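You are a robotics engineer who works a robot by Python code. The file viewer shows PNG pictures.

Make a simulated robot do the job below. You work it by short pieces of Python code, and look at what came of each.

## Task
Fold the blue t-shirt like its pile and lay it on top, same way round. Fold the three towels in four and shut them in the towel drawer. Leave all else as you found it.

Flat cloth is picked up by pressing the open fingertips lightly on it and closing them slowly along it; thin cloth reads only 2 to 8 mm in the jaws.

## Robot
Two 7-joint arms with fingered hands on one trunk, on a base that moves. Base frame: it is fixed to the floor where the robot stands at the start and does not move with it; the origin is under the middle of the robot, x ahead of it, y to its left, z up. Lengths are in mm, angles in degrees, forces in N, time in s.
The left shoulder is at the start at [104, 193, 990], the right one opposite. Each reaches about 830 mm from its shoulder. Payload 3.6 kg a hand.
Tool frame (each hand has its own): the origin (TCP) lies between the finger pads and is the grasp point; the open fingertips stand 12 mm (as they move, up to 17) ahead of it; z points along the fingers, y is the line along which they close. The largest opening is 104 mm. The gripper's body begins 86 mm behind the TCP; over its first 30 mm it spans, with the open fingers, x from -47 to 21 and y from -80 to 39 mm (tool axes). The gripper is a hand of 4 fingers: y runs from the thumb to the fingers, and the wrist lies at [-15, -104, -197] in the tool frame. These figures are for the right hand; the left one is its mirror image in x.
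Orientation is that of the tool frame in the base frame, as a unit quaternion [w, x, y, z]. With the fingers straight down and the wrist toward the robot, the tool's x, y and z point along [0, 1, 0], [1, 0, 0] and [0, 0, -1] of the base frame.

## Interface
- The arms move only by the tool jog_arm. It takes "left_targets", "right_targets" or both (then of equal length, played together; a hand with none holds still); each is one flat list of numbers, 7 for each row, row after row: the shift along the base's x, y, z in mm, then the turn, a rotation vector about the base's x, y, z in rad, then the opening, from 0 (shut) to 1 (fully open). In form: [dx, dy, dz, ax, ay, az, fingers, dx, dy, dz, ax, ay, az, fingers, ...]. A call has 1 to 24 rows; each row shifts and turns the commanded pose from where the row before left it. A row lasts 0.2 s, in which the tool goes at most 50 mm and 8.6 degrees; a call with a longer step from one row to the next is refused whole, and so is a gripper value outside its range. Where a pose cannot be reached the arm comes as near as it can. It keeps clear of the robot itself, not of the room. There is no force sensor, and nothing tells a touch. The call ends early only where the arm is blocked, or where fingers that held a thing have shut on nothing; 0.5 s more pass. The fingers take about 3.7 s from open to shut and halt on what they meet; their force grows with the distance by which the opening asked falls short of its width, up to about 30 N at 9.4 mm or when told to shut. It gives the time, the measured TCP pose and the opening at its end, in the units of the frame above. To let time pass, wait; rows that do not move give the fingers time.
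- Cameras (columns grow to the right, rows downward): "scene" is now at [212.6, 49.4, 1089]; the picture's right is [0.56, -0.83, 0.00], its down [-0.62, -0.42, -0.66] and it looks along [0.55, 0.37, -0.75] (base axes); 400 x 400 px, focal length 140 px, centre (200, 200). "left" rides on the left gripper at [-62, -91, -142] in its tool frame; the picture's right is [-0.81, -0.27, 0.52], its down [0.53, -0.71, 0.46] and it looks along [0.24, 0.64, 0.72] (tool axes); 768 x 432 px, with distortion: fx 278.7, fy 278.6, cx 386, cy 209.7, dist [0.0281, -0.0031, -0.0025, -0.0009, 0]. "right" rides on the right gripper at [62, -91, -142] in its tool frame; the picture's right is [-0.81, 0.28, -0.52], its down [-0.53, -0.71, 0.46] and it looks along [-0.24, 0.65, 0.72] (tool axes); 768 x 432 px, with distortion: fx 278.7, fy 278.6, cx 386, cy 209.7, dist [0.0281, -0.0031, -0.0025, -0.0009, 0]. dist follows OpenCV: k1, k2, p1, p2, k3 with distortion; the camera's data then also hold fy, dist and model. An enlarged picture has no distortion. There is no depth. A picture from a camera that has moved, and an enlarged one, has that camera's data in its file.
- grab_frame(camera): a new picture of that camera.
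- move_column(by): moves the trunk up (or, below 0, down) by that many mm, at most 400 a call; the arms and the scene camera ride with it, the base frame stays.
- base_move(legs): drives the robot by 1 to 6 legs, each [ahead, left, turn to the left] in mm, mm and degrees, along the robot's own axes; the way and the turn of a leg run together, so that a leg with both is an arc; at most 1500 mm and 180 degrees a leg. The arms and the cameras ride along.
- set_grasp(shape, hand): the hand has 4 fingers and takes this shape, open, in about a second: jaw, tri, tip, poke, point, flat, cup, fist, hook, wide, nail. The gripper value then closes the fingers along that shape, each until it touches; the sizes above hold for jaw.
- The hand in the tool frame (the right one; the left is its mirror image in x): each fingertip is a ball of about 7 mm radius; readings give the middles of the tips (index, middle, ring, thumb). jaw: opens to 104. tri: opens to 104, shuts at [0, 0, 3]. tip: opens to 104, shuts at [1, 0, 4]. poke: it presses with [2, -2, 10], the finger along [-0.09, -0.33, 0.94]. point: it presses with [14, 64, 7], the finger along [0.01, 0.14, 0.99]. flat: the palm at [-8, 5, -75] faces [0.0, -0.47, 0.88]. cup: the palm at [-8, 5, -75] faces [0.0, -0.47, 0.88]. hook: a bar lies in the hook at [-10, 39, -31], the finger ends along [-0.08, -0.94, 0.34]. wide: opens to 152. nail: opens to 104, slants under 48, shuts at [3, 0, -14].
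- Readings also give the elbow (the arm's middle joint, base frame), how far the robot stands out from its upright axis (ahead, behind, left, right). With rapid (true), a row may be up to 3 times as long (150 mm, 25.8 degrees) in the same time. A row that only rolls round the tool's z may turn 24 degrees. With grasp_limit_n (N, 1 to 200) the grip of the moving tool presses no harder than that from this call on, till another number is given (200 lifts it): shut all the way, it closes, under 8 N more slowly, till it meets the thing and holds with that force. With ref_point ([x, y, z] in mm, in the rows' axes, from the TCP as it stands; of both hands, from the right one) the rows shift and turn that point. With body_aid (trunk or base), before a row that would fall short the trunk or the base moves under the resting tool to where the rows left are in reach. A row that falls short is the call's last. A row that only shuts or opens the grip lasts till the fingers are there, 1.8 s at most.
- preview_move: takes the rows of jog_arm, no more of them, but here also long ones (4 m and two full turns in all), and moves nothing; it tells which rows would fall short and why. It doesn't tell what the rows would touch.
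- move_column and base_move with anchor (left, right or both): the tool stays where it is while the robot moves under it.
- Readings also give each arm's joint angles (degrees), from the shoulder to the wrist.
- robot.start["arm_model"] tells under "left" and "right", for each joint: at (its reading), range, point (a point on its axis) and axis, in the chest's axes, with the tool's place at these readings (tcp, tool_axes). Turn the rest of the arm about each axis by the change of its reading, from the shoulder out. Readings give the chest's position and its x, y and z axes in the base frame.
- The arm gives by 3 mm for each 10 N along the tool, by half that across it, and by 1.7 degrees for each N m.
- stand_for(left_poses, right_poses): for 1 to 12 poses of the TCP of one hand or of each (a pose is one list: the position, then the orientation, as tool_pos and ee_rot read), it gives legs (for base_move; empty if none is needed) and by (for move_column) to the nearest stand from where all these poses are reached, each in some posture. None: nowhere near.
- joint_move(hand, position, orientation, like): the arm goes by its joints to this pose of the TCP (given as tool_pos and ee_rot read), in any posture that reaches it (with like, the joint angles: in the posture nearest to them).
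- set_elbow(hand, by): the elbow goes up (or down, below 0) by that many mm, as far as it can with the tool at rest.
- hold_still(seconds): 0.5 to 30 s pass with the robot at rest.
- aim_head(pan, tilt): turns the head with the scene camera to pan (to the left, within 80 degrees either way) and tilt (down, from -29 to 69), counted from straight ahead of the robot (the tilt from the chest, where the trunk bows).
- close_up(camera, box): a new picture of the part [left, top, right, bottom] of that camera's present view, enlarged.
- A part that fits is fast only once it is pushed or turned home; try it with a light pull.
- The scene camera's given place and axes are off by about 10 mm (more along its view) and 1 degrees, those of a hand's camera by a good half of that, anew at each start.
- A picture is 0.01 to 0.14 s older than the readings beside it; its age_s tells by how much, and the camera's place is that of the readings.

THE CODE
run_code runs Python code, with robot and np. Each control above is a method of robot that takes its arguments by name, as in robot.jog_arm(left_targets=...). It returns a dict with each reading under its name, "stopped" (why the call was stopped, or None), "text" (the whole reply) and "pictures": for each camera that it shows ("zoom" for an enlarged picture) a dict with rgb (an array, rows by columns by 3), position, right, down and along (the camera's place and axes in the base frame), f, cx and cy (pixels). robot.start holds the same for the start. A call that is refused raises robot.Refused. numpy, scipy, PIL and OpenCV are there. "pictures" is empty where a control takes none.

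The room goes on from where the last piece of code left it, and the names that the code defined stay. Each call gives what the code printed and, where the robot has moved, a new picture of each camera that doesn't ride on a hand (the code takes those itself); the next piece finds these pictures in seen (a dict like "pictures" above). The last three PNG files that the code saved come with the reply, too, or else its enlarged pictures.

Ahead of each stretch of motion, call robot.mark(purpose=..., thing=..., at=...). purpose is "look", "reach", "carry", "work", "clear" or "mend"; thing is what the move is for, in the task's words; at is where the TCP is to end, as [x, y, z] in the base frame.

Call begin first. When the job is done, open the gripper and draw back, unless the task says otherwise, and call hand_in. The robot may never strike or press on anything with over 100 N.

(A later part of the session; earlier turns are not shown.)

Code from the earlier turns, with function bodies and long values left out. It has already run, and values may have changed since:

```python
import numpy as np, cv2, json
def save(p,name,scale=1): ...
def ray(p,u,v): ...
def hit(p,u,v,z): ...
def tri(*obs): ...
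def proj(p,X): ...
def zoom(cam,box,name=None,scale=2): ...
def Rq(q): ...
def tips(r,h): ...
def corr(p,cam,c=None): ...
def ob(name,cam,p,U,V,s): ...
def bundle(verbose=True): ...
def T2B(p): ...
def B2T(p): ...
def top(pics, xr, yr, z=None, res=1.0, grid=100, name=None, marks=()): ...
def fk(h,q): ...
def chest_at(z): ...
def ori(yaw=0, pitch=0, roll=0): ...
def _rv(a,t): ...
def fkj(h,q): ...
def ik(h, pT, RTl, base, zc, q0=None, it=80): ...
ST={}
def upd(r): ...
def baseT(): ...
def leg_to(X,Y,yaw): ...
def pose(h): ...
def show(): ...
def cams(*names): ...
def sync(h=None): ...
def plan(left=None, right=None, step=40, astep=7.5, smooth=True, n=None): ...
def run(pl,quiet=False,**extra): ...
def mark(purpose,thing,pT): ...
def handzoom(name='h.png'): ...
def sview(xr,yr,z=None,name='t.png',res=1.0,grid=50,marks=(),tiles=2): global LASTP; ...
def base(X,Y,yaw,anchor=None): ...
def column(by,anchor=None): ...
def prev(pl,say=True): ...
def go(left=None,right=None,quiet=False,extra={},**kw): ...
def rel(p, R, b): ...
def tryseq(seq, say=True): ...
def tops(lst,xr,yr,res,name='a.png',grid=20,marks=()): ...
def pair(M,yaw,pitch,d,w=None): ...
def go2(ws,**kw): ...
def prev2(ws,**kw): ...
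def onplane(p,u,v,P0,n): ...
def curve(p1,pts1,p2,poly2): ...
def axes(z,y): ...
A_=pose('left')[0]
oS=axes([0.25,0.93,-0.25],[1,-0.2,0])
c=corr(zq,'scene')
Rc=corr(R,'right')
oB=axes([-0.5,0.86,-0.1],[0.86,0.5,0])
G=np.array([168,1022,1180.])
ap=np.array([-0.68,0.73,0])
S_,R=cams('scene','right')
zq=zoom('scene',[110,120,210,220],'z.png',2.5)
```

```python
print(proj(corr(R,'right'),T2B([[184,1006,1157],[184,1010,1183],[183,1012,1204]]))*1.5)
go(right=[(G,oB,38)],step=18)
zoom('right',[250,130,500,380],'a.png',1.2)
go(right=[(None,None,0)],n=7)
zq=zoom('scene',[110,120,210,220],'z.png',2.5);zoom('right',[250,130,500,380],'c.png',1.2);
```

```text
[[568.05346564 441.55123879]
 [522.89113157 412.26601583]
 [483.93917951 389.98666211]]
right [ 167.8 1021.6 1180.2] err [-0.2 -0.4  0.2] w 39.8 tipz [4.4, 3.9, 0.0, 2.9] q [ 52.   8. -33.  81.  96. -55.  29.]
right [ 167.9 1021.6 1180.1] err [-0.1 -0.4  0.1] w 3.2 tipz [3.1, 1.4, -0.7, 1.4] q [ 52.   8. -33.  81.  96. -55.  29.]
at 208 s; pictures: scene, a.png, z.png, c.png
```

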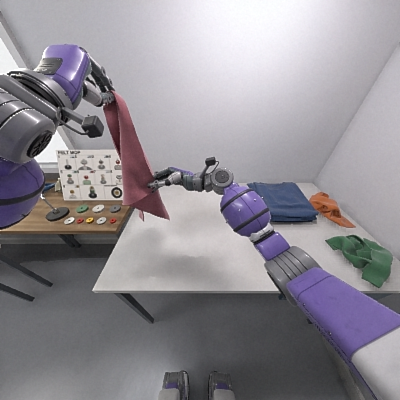

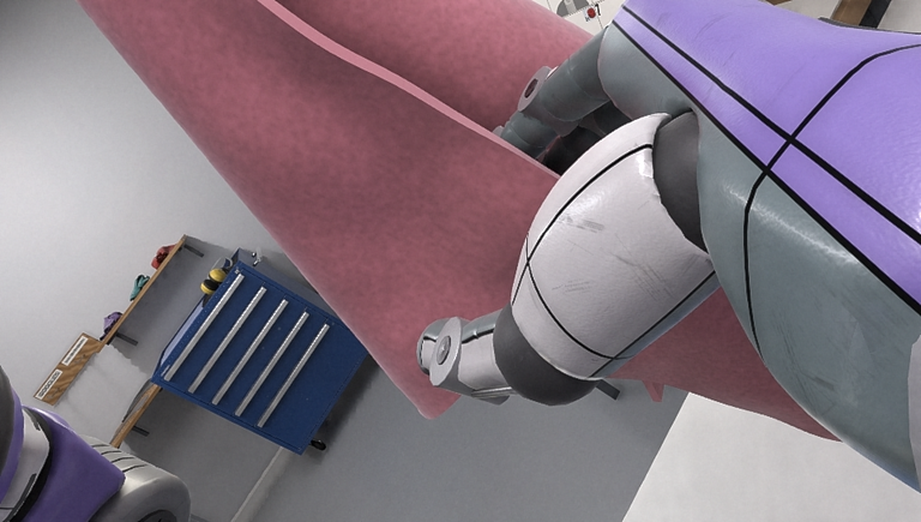

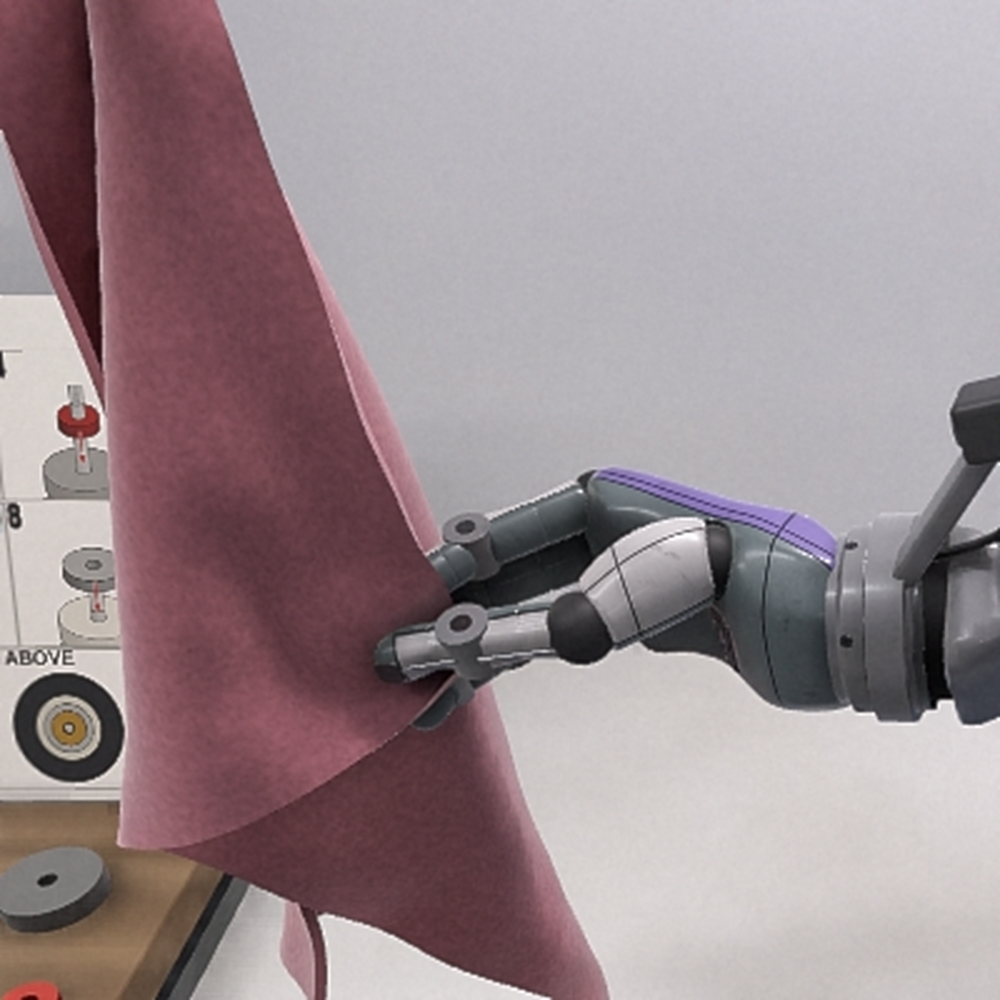

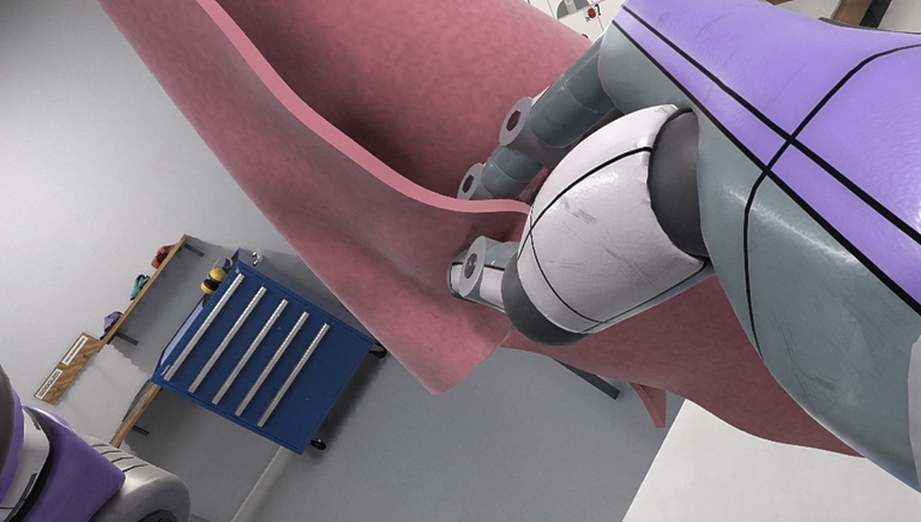

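```python
mark('work','pink towel',[200,800,1310])
go(left=[([205,1060,1370],ori(0,55)),([205,1040,1310],ori(0,40))],right=[([200,900,1230],axes([0.25,0.7,-0.65],[0.9,-0.05,0.35])),([205,800,1310],ori(0,40))],step=28,astep=7)
show()
zq=zoom('scene',[100,70,300,270],'z.png',2.5)
```

```text
left [ 205.  1039.8 1309.4] err [-0.  -0.2 -0.6] w 0.2 tipz [4.7, 3.6, 0.5, 1.0] q [ 68.  39. -32. 131.  20. -93.  46.]
right [ 204.9  799.8 1310. ] err [-0.1 -0.2 -0. ] w 1.8 tipz [3.3, 1.4, -0.2, 1.1] q [ 84.  33. -54. 128.  17. -98.  61.]
left [ 205.  1039.8 1309.4] y [ 0.77 -0.    0.64] z [ 0.64  0.   -0.77] w 0.2 q [ 68.  39. -32. 131.  20. -93.  46.] el [ -61. 1257. 1196.]
right [ 204.9  799.8 1310. ] y [0.77 0.   0.64] z [ 0.64  0.   -0.77] w 1.8 q [ 84.  33. -54. 128.  17. -98.  61.] el [ -21.  535. 1248.]
base [-3.032e+02  8.798e+02  1.000e-01] chest z 1307.9 t 212.2
at 213 s; pictures: scene, z.png
```

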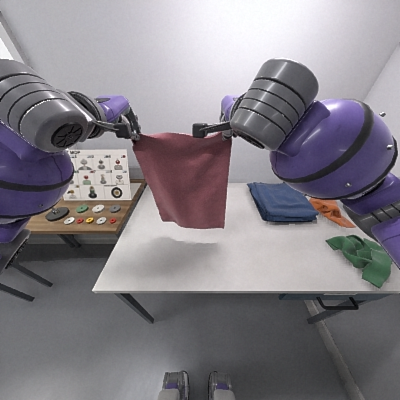

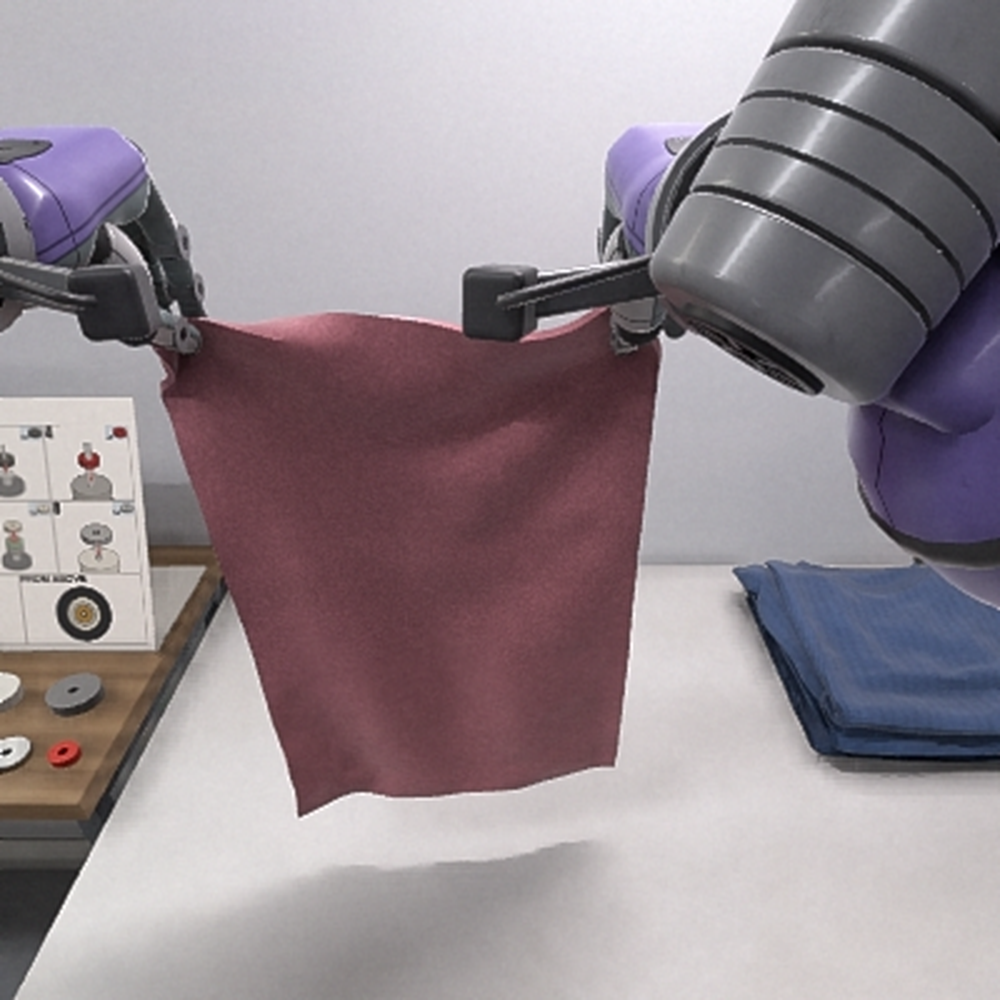

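```python
zq=zoom('scene',[100,70,300,270],'z.png',2.5);c=corr(zq,'scene')
for X in(190,210,230):
    print(X,[tuple(onplane(c,q[0]/2.5,q[1]/2.5,[X,0,0],np.array([1,0,0]))[1:].round()) for q in[(162,395),(660,350),(298,817),(616,767),(450,795),(400,316)]])
L,R=cams('left','right');save(np.vstack([L['rgb'],R['rgb']]),'b.png',1.5)
```

```text
190 [(np.float64(1051.0), np.float64(1282.0)), (np.float64(782.0), np.float64(1305.0)), (np.float64(1049.0), np.float64(905.0)), (np.float64(772.0), np.float64(974.0)), (np.float64(911.0), np.float64(937.0)), (np.float64(917.0), np.float64(1322.0))]
210 [(np.float64(1061.0), np.float64(1275.0)), (np.float64(778.0), np.float64(1299.0)), (np.float64(1059.0), np.float64(878.0)), (np.float64(767.0), np.float64(951.0)), (np.float64(914.0), np.float64(912.0)), (np.float64(919.0), np.float64(1317.0))]
230 [(np.float64(1071.0), np.float64(1268.0)), (np.float64(773.0), np.float64(1293.0)), (np.float64(1068.0), np.float64(851.0)), (np.float64(762.0), np.float64(927.0)), (np.float64(916.0), np.float64(886.0)), (np.float64(922.0), np.float64(1312.0))]
at 218 s; pictures: z.png, b.png
```

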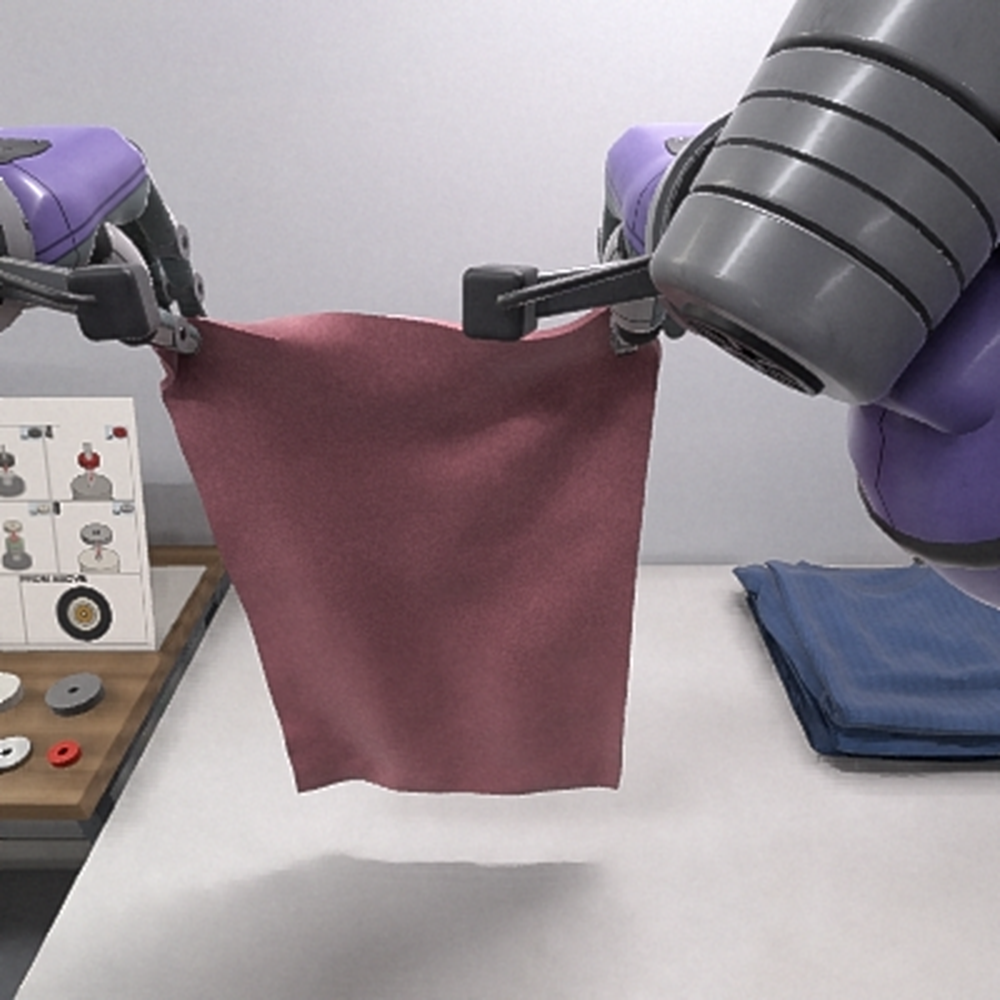

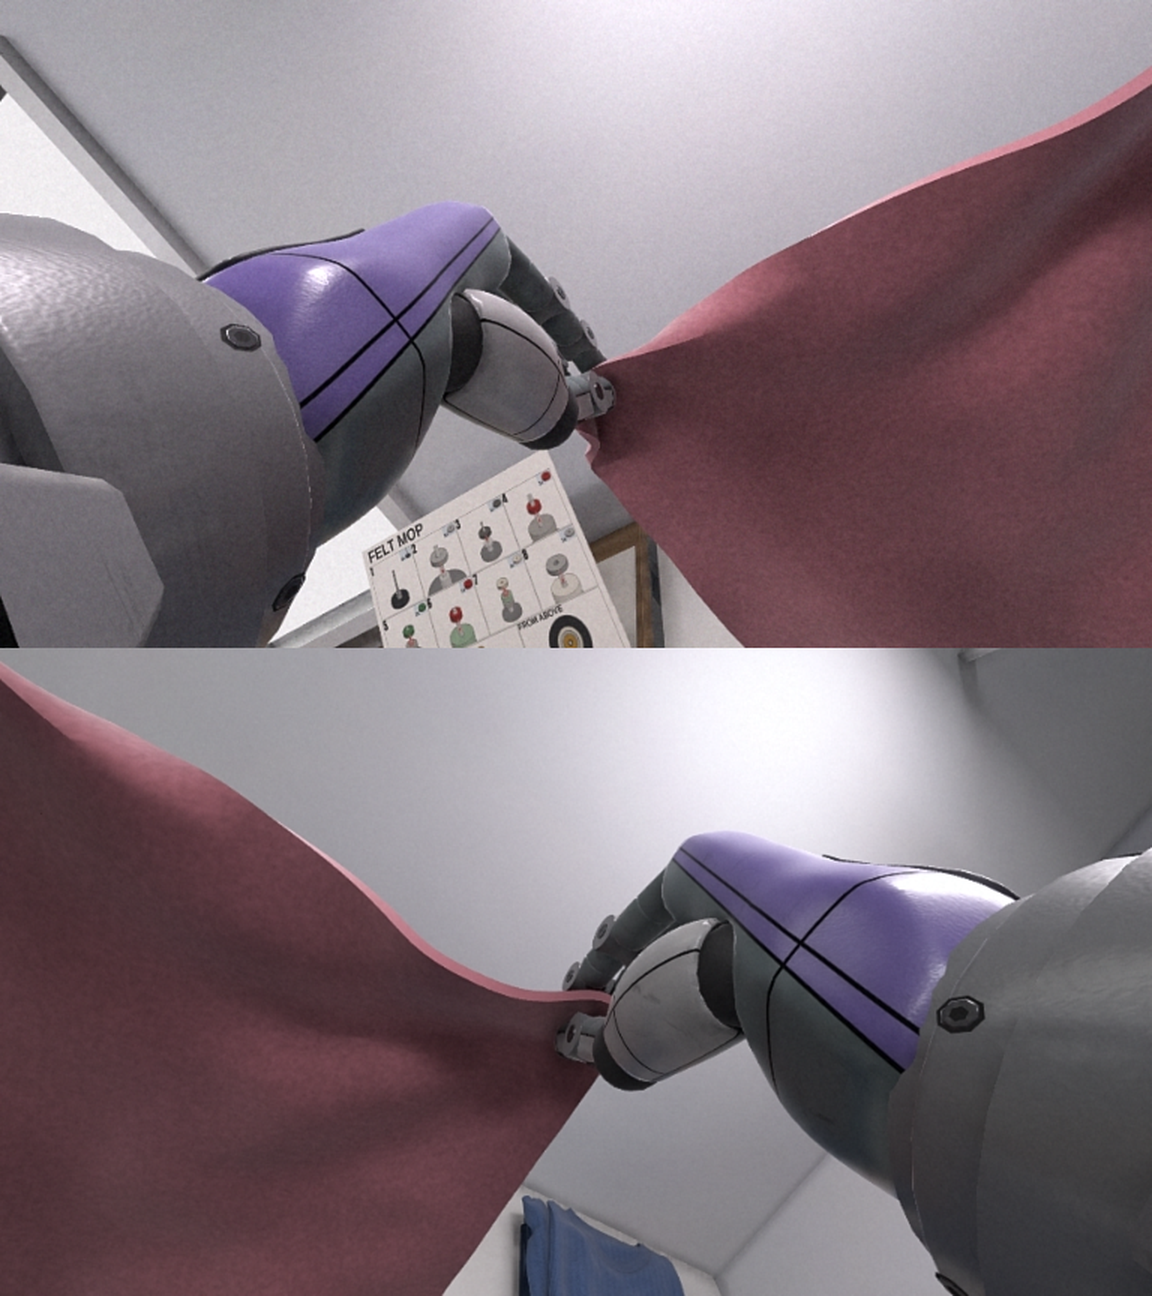

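```python
base(-385,1010,0)
D=246;YC=1060
ws=[pair([50,YC,1245],0,35,D),pair([62,YC,1208],0,33,D),pair([110,YC,1165],0,30,D),pair([200,YC,1095],0,25,D),pair([285,YC,1040],0,22,D)]
go2(ws,step=22)
zq=zoom('scene',[110,140,290,320],'z.png',2.5);sview((-30,400),(850,1280),z=823,res=0.6,grid=20,tiles=1);
```

```text
left [ 123.6 1169.  1309.9] y [ 0.77 -0.    0.64] z [ 0.64 -0.   -0.77] w 0.2 q [ 68.  39. -32. 131.  20. -93.  46.] el [-142. 1386. 1196.]
right [ 122.7  928.8 1309.9] y [0.77 0.   0.64] z [ 0.64  0.   -0.77] w 1.8 q [ 84.  33. -53. 128.  17. -98.  61.] el [-103.  663. 1248.]
base [-3.8620e+02  1.0092e+03  1.0000e-01] chest z 1307.9 t 220.1
19 rows left hand would fall short: row 3, 4 (row 3: joint 4 at its end (1 is at the shoulder); short by 9.0 mm and 0.0 degrees; another posture of the arm reaches the last pose; with body_aid the robot looks for a place from which the rows are in reach)
Traceback (most recent call last):
  File "code80", line 5, in <module>
    go2(ws,step=22)
    ~~~^^^^^^^^^^^^
  File "code57", line 5, in go2
    def go2(ws,**kw): return go(left=[w[0] for w in ws],right=[w[1] for w in ws],**kw)
                             ~~^^^^^^^^^^^^^^^^^^^^^^^^^^^^^^^^^^^^^^^^^^^^^^^^^^^^^^^
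  File "code31", line 14, in go
    if not prev(pl,False): raise RuntimeError('preview not clean; nothing moved')
                           ^^^^^^^^^^^^^^^^^^^^^^^^^^^^^^^^^^^^^^^^^^^^^^^^^^^^^^
RuntimeError: preview not clean; nothing moved
at 221 s; pictures: scene
```

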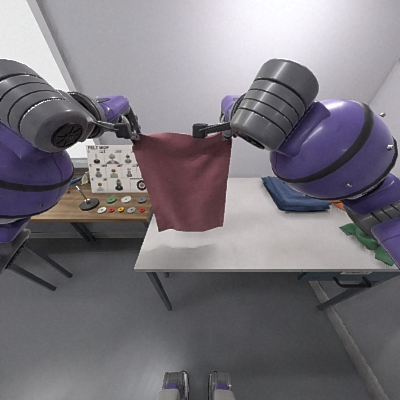

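```python
ws=[pair([72,YC,1245],0,33,D),pair([80,YC,1208],0,32,D),pair([125,YC,1165],0,30,D),pair([212,YC,1095],0,25,D),pair([295,YC,1040],0,22,D)]
go2(ws,step=22)
zq=zoom('scene',[110,140,290,320],'z.png',2.5);sview((-30,400),(850,1280),z=823,res=0.6,grid=20,tiles=1);
```

```text
left [ 294.3 1182.2 1040. ] err [-0.7 -0.8 -0. ] w 0.2 tipz [4.6, 3.6, 0.5, 1.0] q [ 60.  26. -42.  76.  16. -53.  37.]
right [ 294.6  936.1 1040.5] err [-0.4 -0.9  0.5] w 1.5 tipz [4.7, 1.4, -0.2, 1.1] q [ 72.  20. -66.  72.  13. -56.  59.]
at 229 s; pictures: scene, z.png, t.png
```

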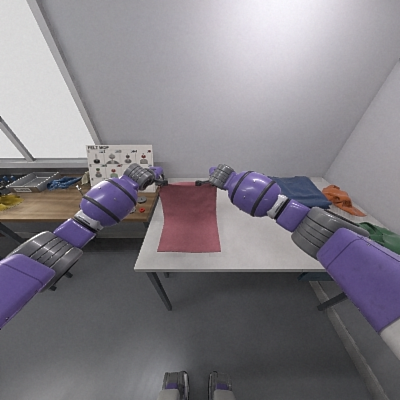

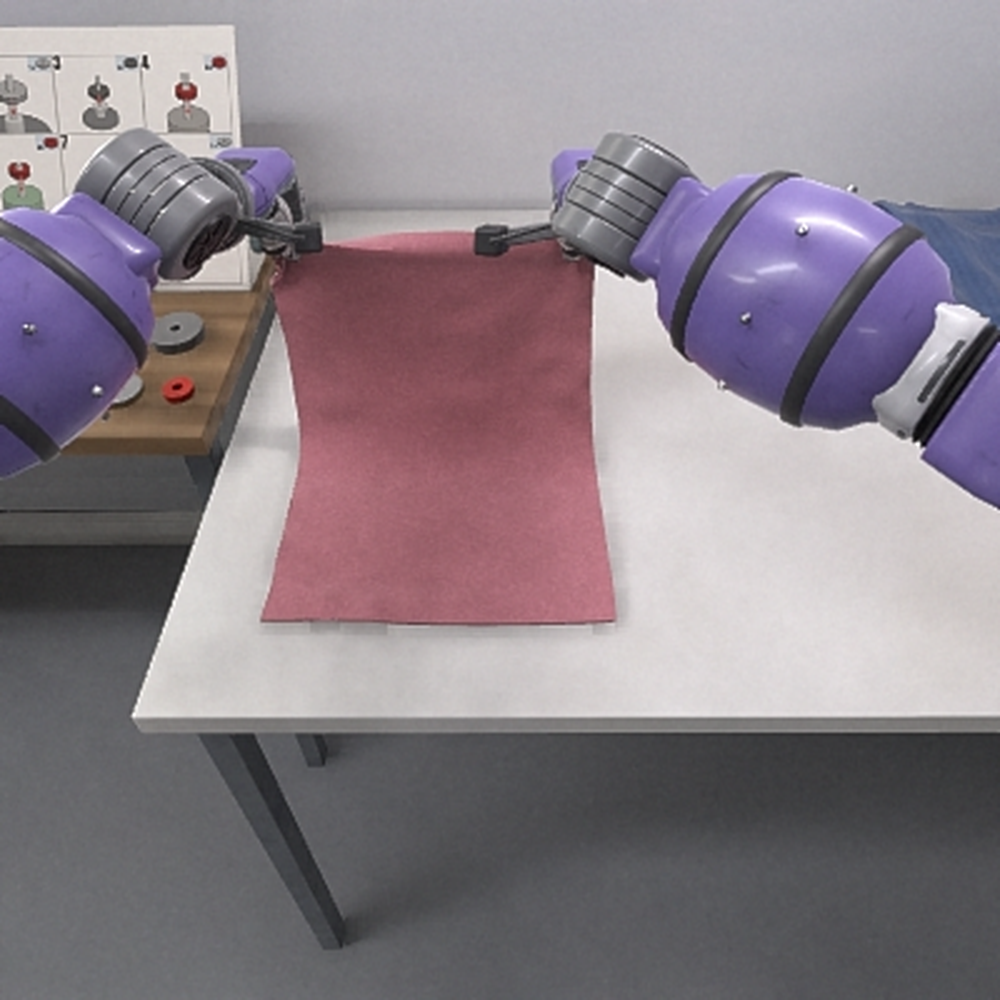

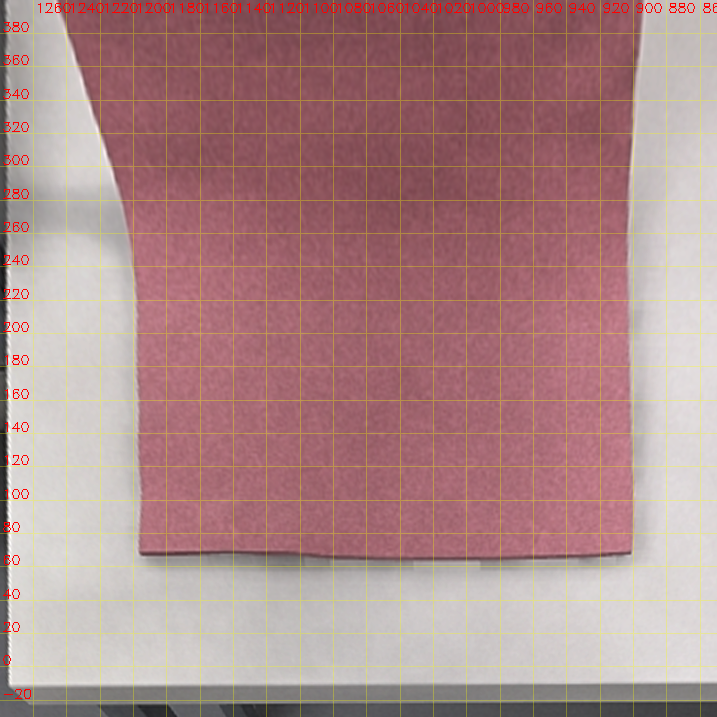

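```python
YC=1051
ws=[pair([232,1054,1000],0,24,D),pair([152,YC,932],0,30,D),pair([100,YC,853],0,36,D)]
go2(ws,step=22)
zq=zoom('scene',[130,190,250,310],'z.png',2.5)
L,R=cams('left','right');save(np.vstack([L['rgb'],R['rgb']]),'b.png',1.5)
```

```text
left [  99.8 1173.7  852.7] err [-0.2 -0.3 -0.3] w 0.0 tipz [4.6, 3.6, 0.5, 1.0] q [ 10.  27. -33.  96. -48. -33.  78.]
right [100.3 927.  852.7] err [ 0.3 -1.  -0.3] w 1.5 tipz [4.7, 1.4, -0.2, 1.1] q [ 36.  31. -74.  93. -44. -60.  99.]
at 232 s; pictures: scene, z.png, b.png
```

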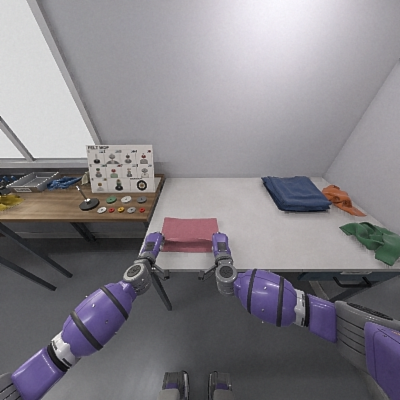

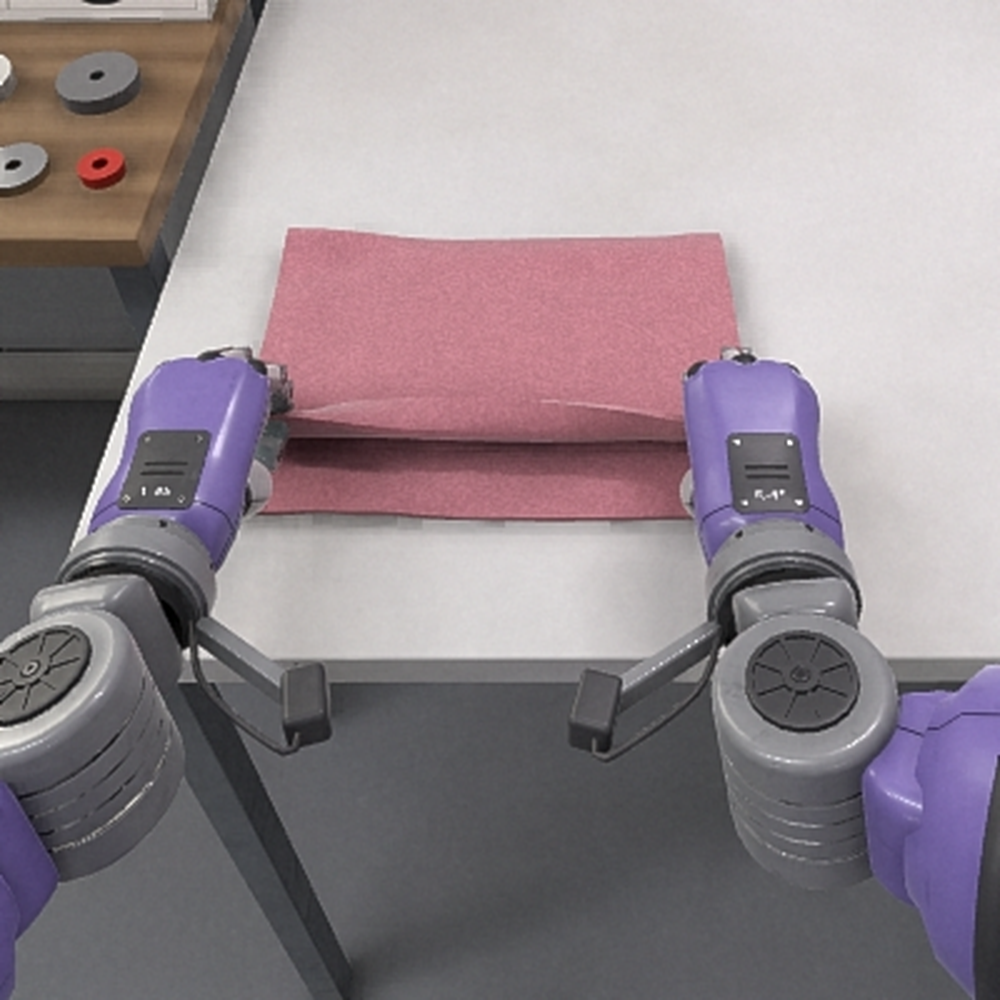

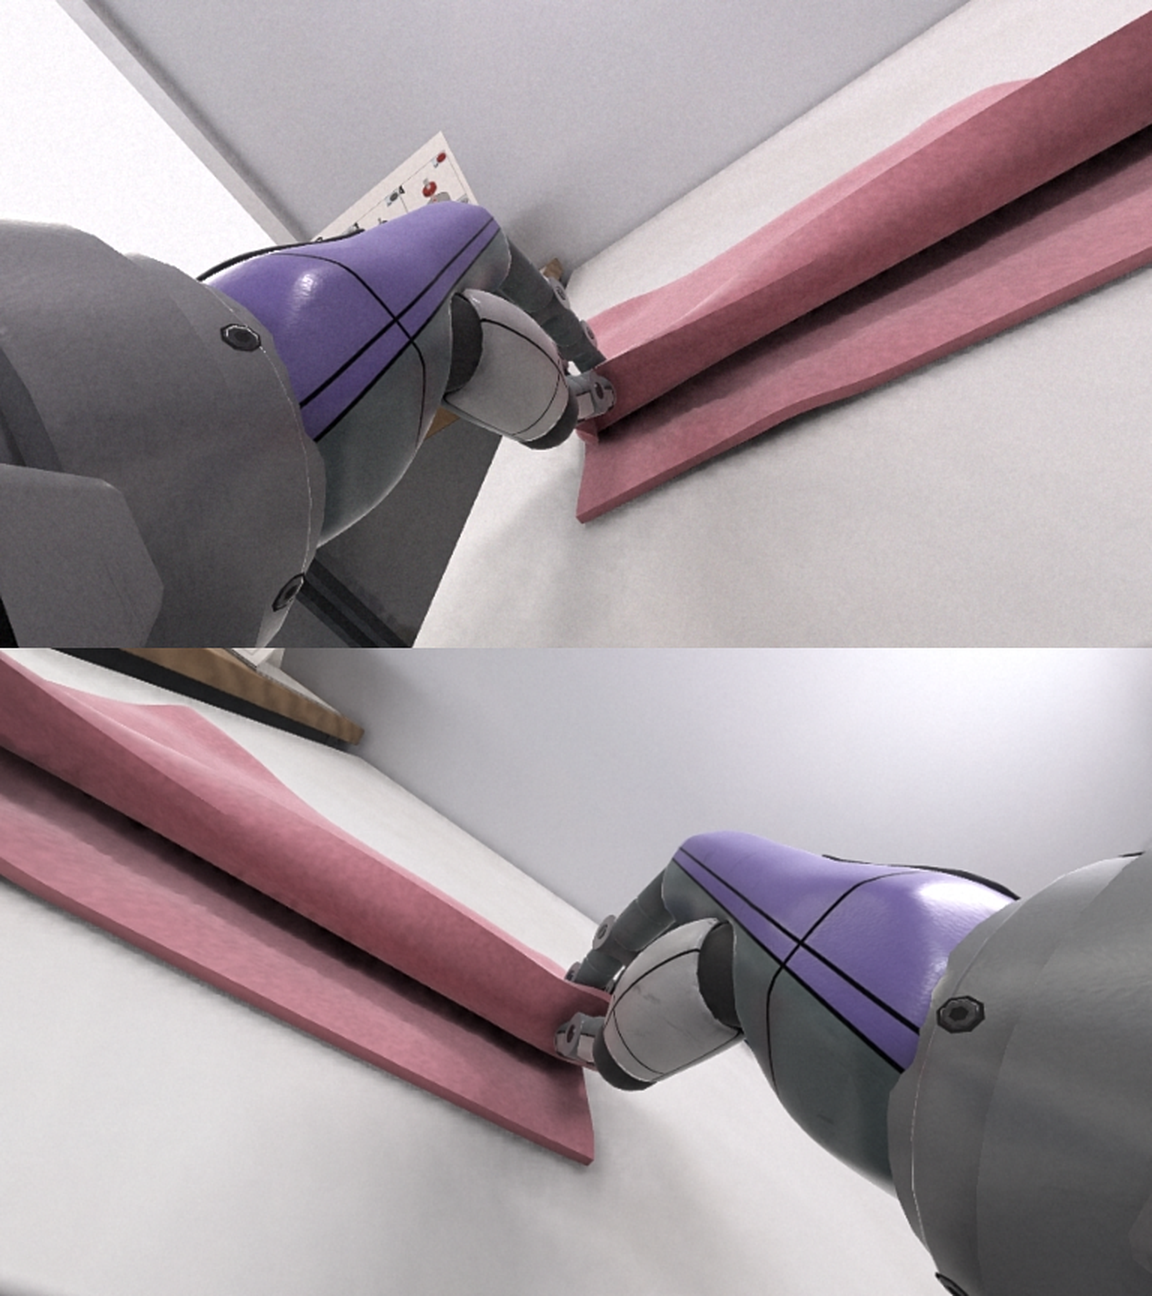

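```python
go2([pair([96,YC,846],0,38,D)],n=1,quiet=True)
mark('clear','pink towel',[60,1174,930])
go2([pair([92,YC,849],0,38,D,24)],n=4,quiet=True)
go2([pair([62,YC,853],0,36,D,34),pair([45,YC,890],0,26,D+20,40),pair([70,YC-10,950],0,10,D+120,44)],step=22)
zq=zoom('scene',[130,190,250,310],'z.png',2.5);sview((-30,400),(850,1280),z=826,res=0.6,grid=20,tiles=1);
L,R=cams('left','right');save(np.vstack([L['rgb'],R['rgb']]),'b.png',1.5)
```

```text
left [  70.7 1223.8  949.2] err [ 0.7 -0.2 -0.8] w 42.2 tipz [4.5, 4.0, 0.0, 2.0] q [ 25.  48. -34. 119.  15. -66.  49.]
right [ 70.9 856.7 949.5] err [ 0.9 -1.3 -0.5] w 43.8 tipz [4.3, 4.1, -0.4, 3.2] q [ 48.  49. -65. 119.  12. -71.  70.]
at 236 s; pictures: scene, z.png, t.png, b.png
```

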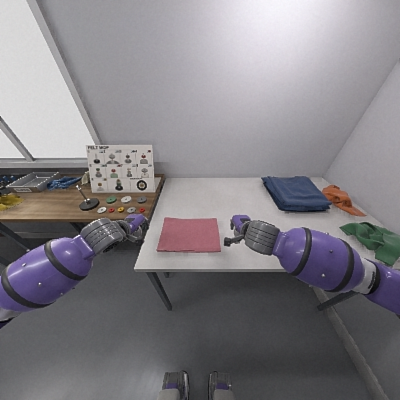

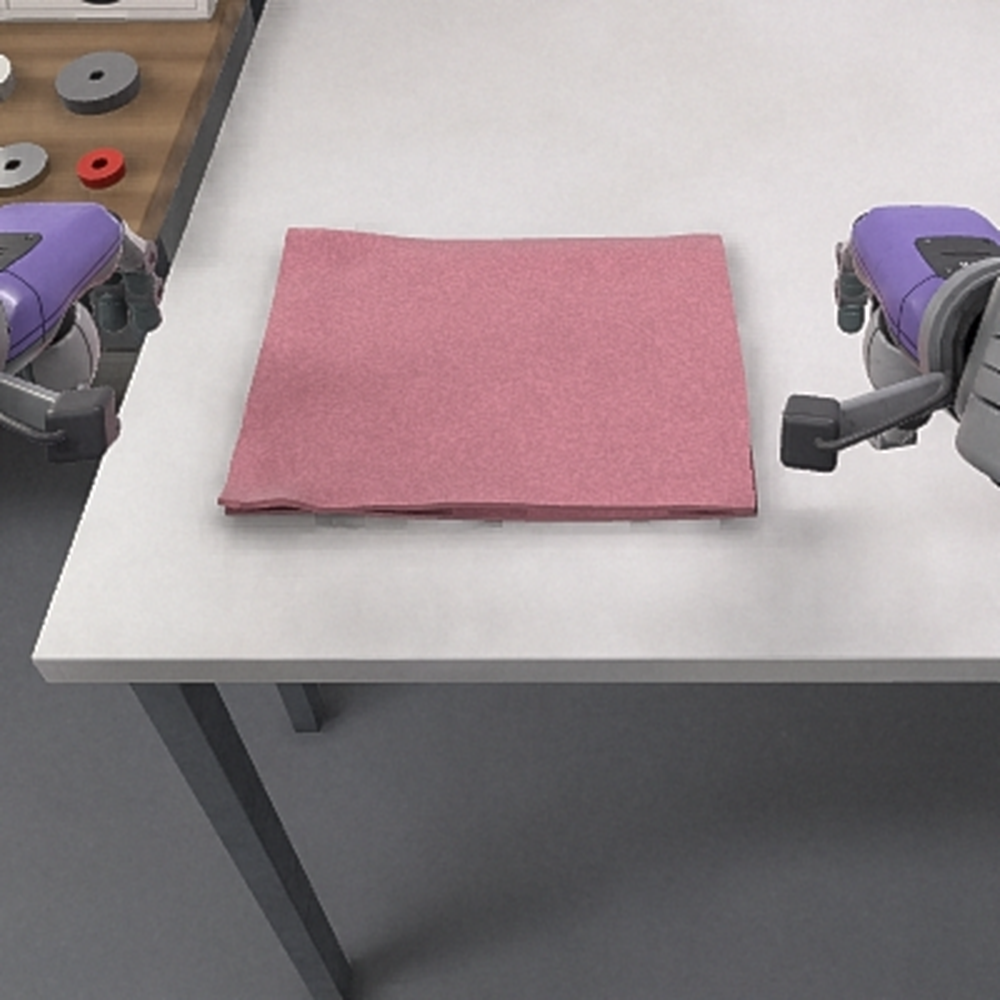

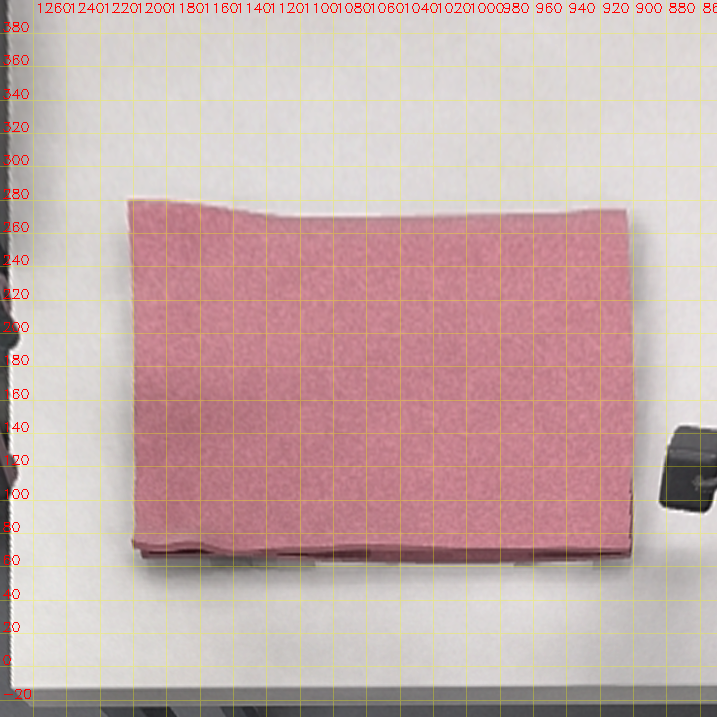

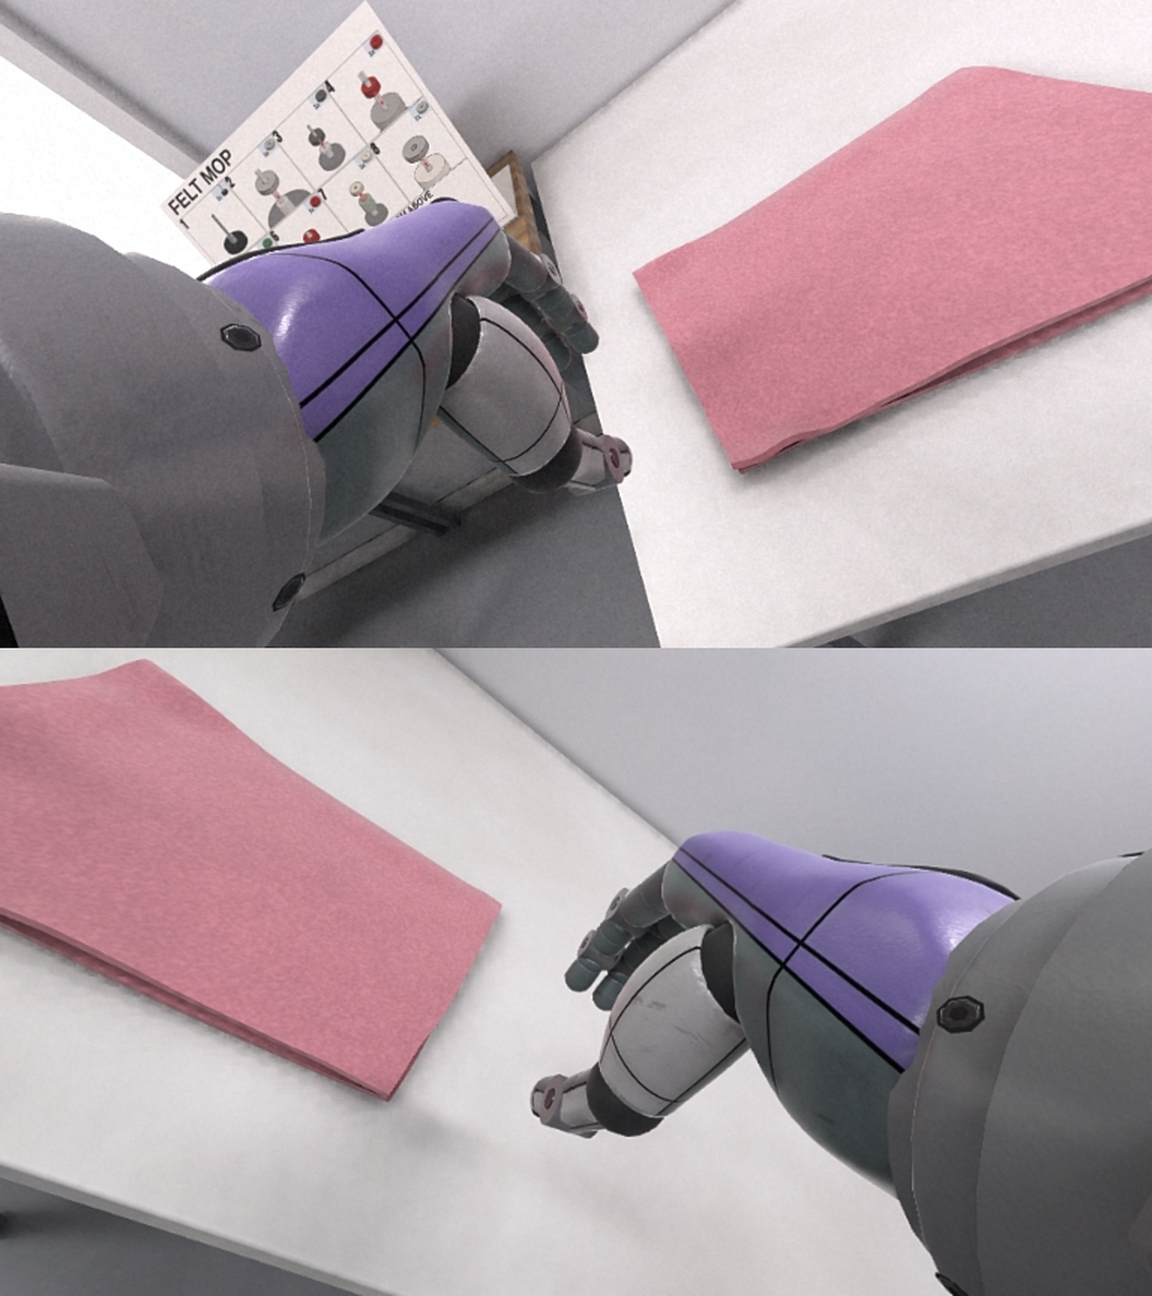

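```python
ZS=819.5
def pinch_pose(F,yaw,w,hf,ht,anchor='fingers',pmax=16):
    # F: xy of the anchored tip; hf, ht: heights of what fingers and thumb stand on
    s=w+14;p=np.clip(np.degrees(np.arcsin(np.clip((hf-ht)/np.hypot(s,1.5),-1,1))+np.arctan2(1.5,s)),-pmax,pmax)
    R=ori(yaw,p);loc=np.array([0,s/2,4.]) if anchor=='fingers' else np.array([0,-s/2,2.5])
    c=np.array([F[0],F[1],(hf if anchor=='fingers' else ht)+7])
    return c-R@loc,R
def pinch(h,F,yaw,w,hf,ht,anchor='fingers',press=2.5,wend=12,n=10):
    ws=[]
    for k in np.linspace(w,wend,5)[1:]:
        p,R=pinch_pose(F,yaw,k,hf,ht,anchor);ws.append((p-[0,0,press],R,k))
    go(**{h:ws},n=n,quiet=True,smooth=False)
    return go(**{h:[(None,None,0)]},n=3)
p0,R0_=pinch_pose([162,947],90,42,826,ZS);print(p0)
mark('reach','pink towel',p0)
go(right=[([135,895,920],ori(60,8),42),(p0+[0,0,35],R0_,42)],left=[([80,1250,970],None,44),([85,1260,975],None,44)],step=30)
go(right=[(p0-[0,0,2.5],R0_,42)],step=13)
print(B2T(tips(ST,'right')).round(1))
zoom('right',[200,130,500,400],'a.png',1.2);
```

```text
[162.         918.71574824 832.96679404]
13 rows right hand would fall short: row 13 (row 13: the arm is stretched; short by 3.0 mm and 1.0 degrees; the last pose is in reach with the trunk moved by -50.0 mm; with body_aid the robot looks for a place from which the rows are in reach)
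Traceback (most recent call last):
  File "code84", line 17, in <module>
    go(right=[([135,895,920],ori(60,8),42),(p0+[0,0,35],R0_,42)],left=[([80,1250,970],None,44),([85,1260,975],None,44)],step=30)
    ~~^^^^^^^^^^^^^^^^^^^^^^^^^^^^^^^^^^^^^^^^^^^^^^^^^^^^^^^^^^^^^^^^^^^^^^^^^^^^^^^^^^^^^^^^^^^^^^^^^^^^^^^^^^^^^^^^^^^^^^^^^^
  File "code31", line 14, in go
    if not prev(pl,False): raise RuntimeError('preview not clean; nothing moved')
                           ^^^^^^^^^^^^^^^^^^^^^^^^^^^^^^^^^^^^^^^^^^^^^^^^^^^^^^
RuntimeError: preview not clean; nothing moved
at 236 s; pictures: scene
```

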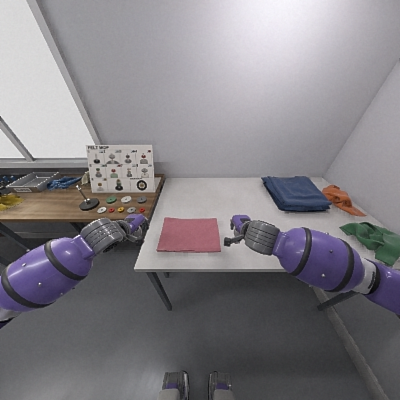

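```python
b0=(-285,1080,0)
tryseq([(b0,None,(p0+[0,0,35],R0_)),(b0,None,(p0,ori(90,15))),(b0,None,([162,1049,945],ori(90,-5))),(b0,None,([162,1155,848],ori(90,-25)))])
base(*b0)
go(right=[([163,912,915],ori(65,9),42),(p0+[0,0,35],R0_,42)],left=[([110,1310,975],None,44),([80,1315,985],None,44)],step=30)
go(right=[(p0-[0,0,2.5],R0_,42)],step=13)
print(B2T(tips(ST,'right')).round(1))
zoom('right',[200,130,500,400],'a.png',1.2);
```

```text
every row is in reach
left [ 171.1 1293.8  948.8] y [0.99 0.   0.17] z [ 0.17 -0.   -0.99] w 42.2 q [ 25.  48. -34. 119.  15. -66.  49.] el [-187. 1493. 1100.]
right [171.5 926.8 949.6] y [ 0.98 -0.    0.18] z [ 0.18  0.   -0.98] w 43.8 q [ 48.  49. -65. 119.  11. -71.  70.] el [-121.  666. 1138.]
base [-2.842e+02  1.077e+03 -1.000e-01] chest z 1307.9 t 238.1
left [  78.7 1315.1  986. ] err [-1.3  0.1  1. ] w 42.2 tipz [4.5, 4.0, 0.0, 2.0] q [  7.  65. -24. 140.  15. -67.  61.]
right [161.6 918.7 868.7] err [-0.4  0.   0.7] w 43.0 tipz [4.6, 4.0, -0.4, 3.2] q [ 63.  44. -78.  71. 119. -56. -87.]
right [161.8 918.5 836. ] err [-0.2 -0.2  5.5] w 43.5 tipz [4.6, 4.0, 0.7, 1.5] q [ 60.  40. -79.  63. 121. -55. -93.]
[[155.8 946.8 835.3]
 [173.1 946.9 836. ]
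 [189.7 947.1 839.3]
 [160.5 889.1 830.4]]
at 243 s; pictures: scene, a.png
```

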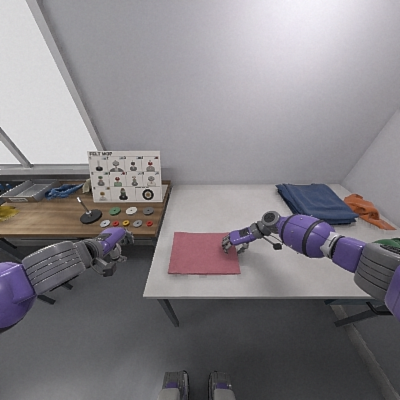

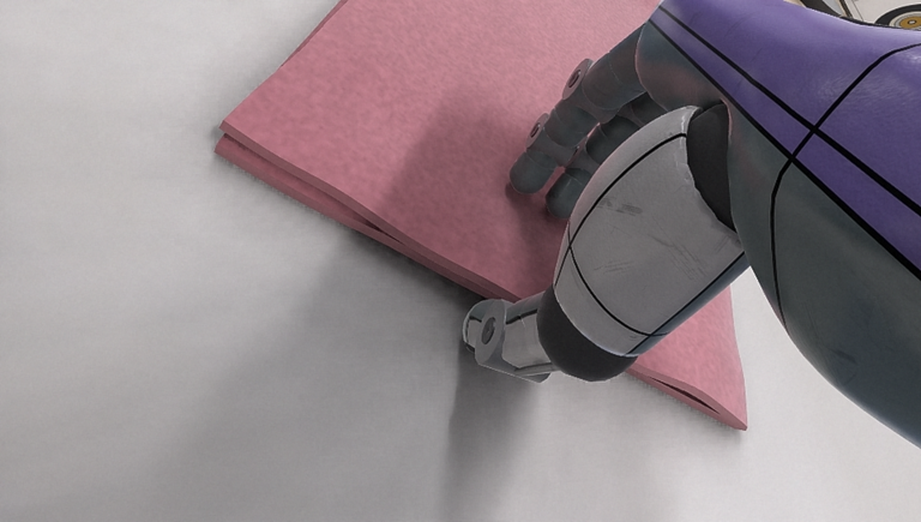

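```python
pinch('right',[162,947],90,42,828.5,820,press=2.5,wend=14)
print(B2T(tips(ST,'right')).round(1))
zoom('right',[200,130,500,400],'a.png',1.2);zoom('scene',[160,210,260,310],'z.png',2);
```

```text
right [161.4 933.5 834.8] err [-0.6  1.   1.8] w 8.2 tipz [3.0, 2.9, 1.5, 0.8] q [  56.   38.  -73.   57.  128.  -59. -102.]
[[161.5 944.9 835. ]
 [171.9 944.8 835.1]
 [189.4 941.1 835.5]
 [162.5 928.7 832.6]]
at 247 s; pictures: scene, a.png, z.png
```

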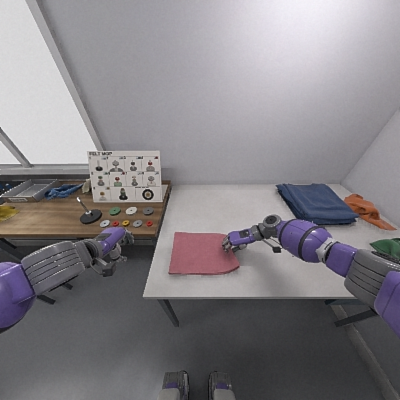

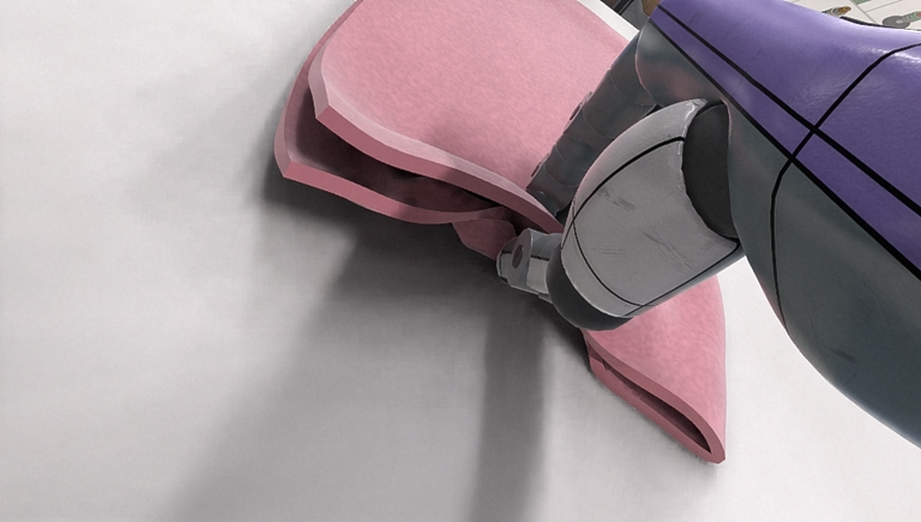

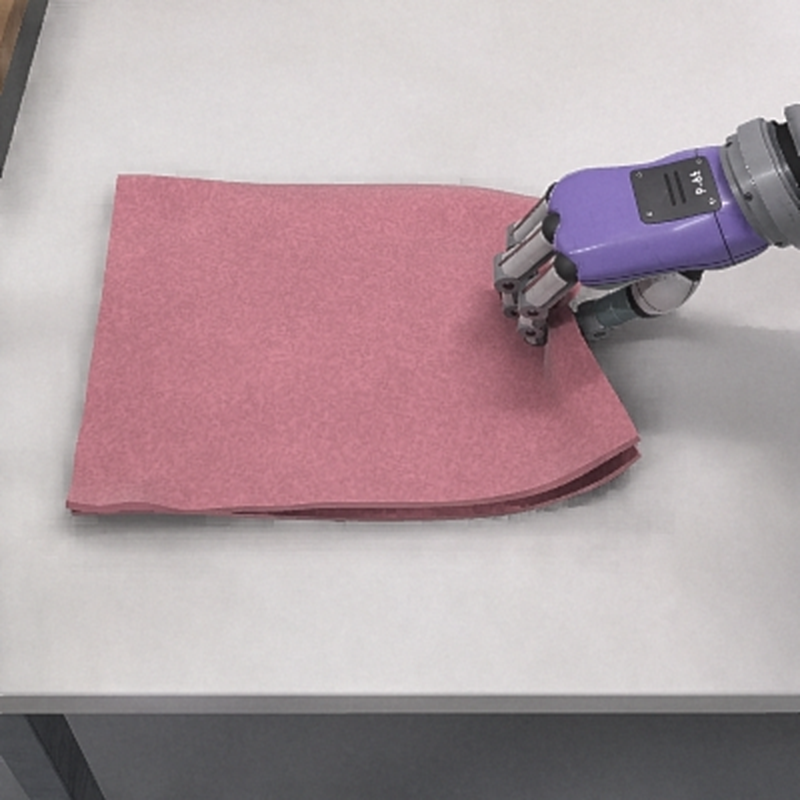

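```python
mark('work','pink towel',[162,1156,856])
go(right=[([162,955,882],ori(90,10)),([162,1010,930],ori(90,2)),([162,1070,937],ori(90,-8)),([162,1128,903],ori(90,-20)),([162,1156,858],ori(90,-28))],step=24)
zoom('right',[100,100,500,432],'a.png',1.2);zoom('scene',[140,200,250,310],'z.png',2);
```

```text
right [ 161.2 1156.   858. ] err [-0.8  0.   0. ] w 3.0 tipz [3.0, 2.9, 0.5, 2.5] q [  79.   -5. -103.   50.   86.  -61.  -33.]
at 252 s; pictures: scene, a.png, z.png
```

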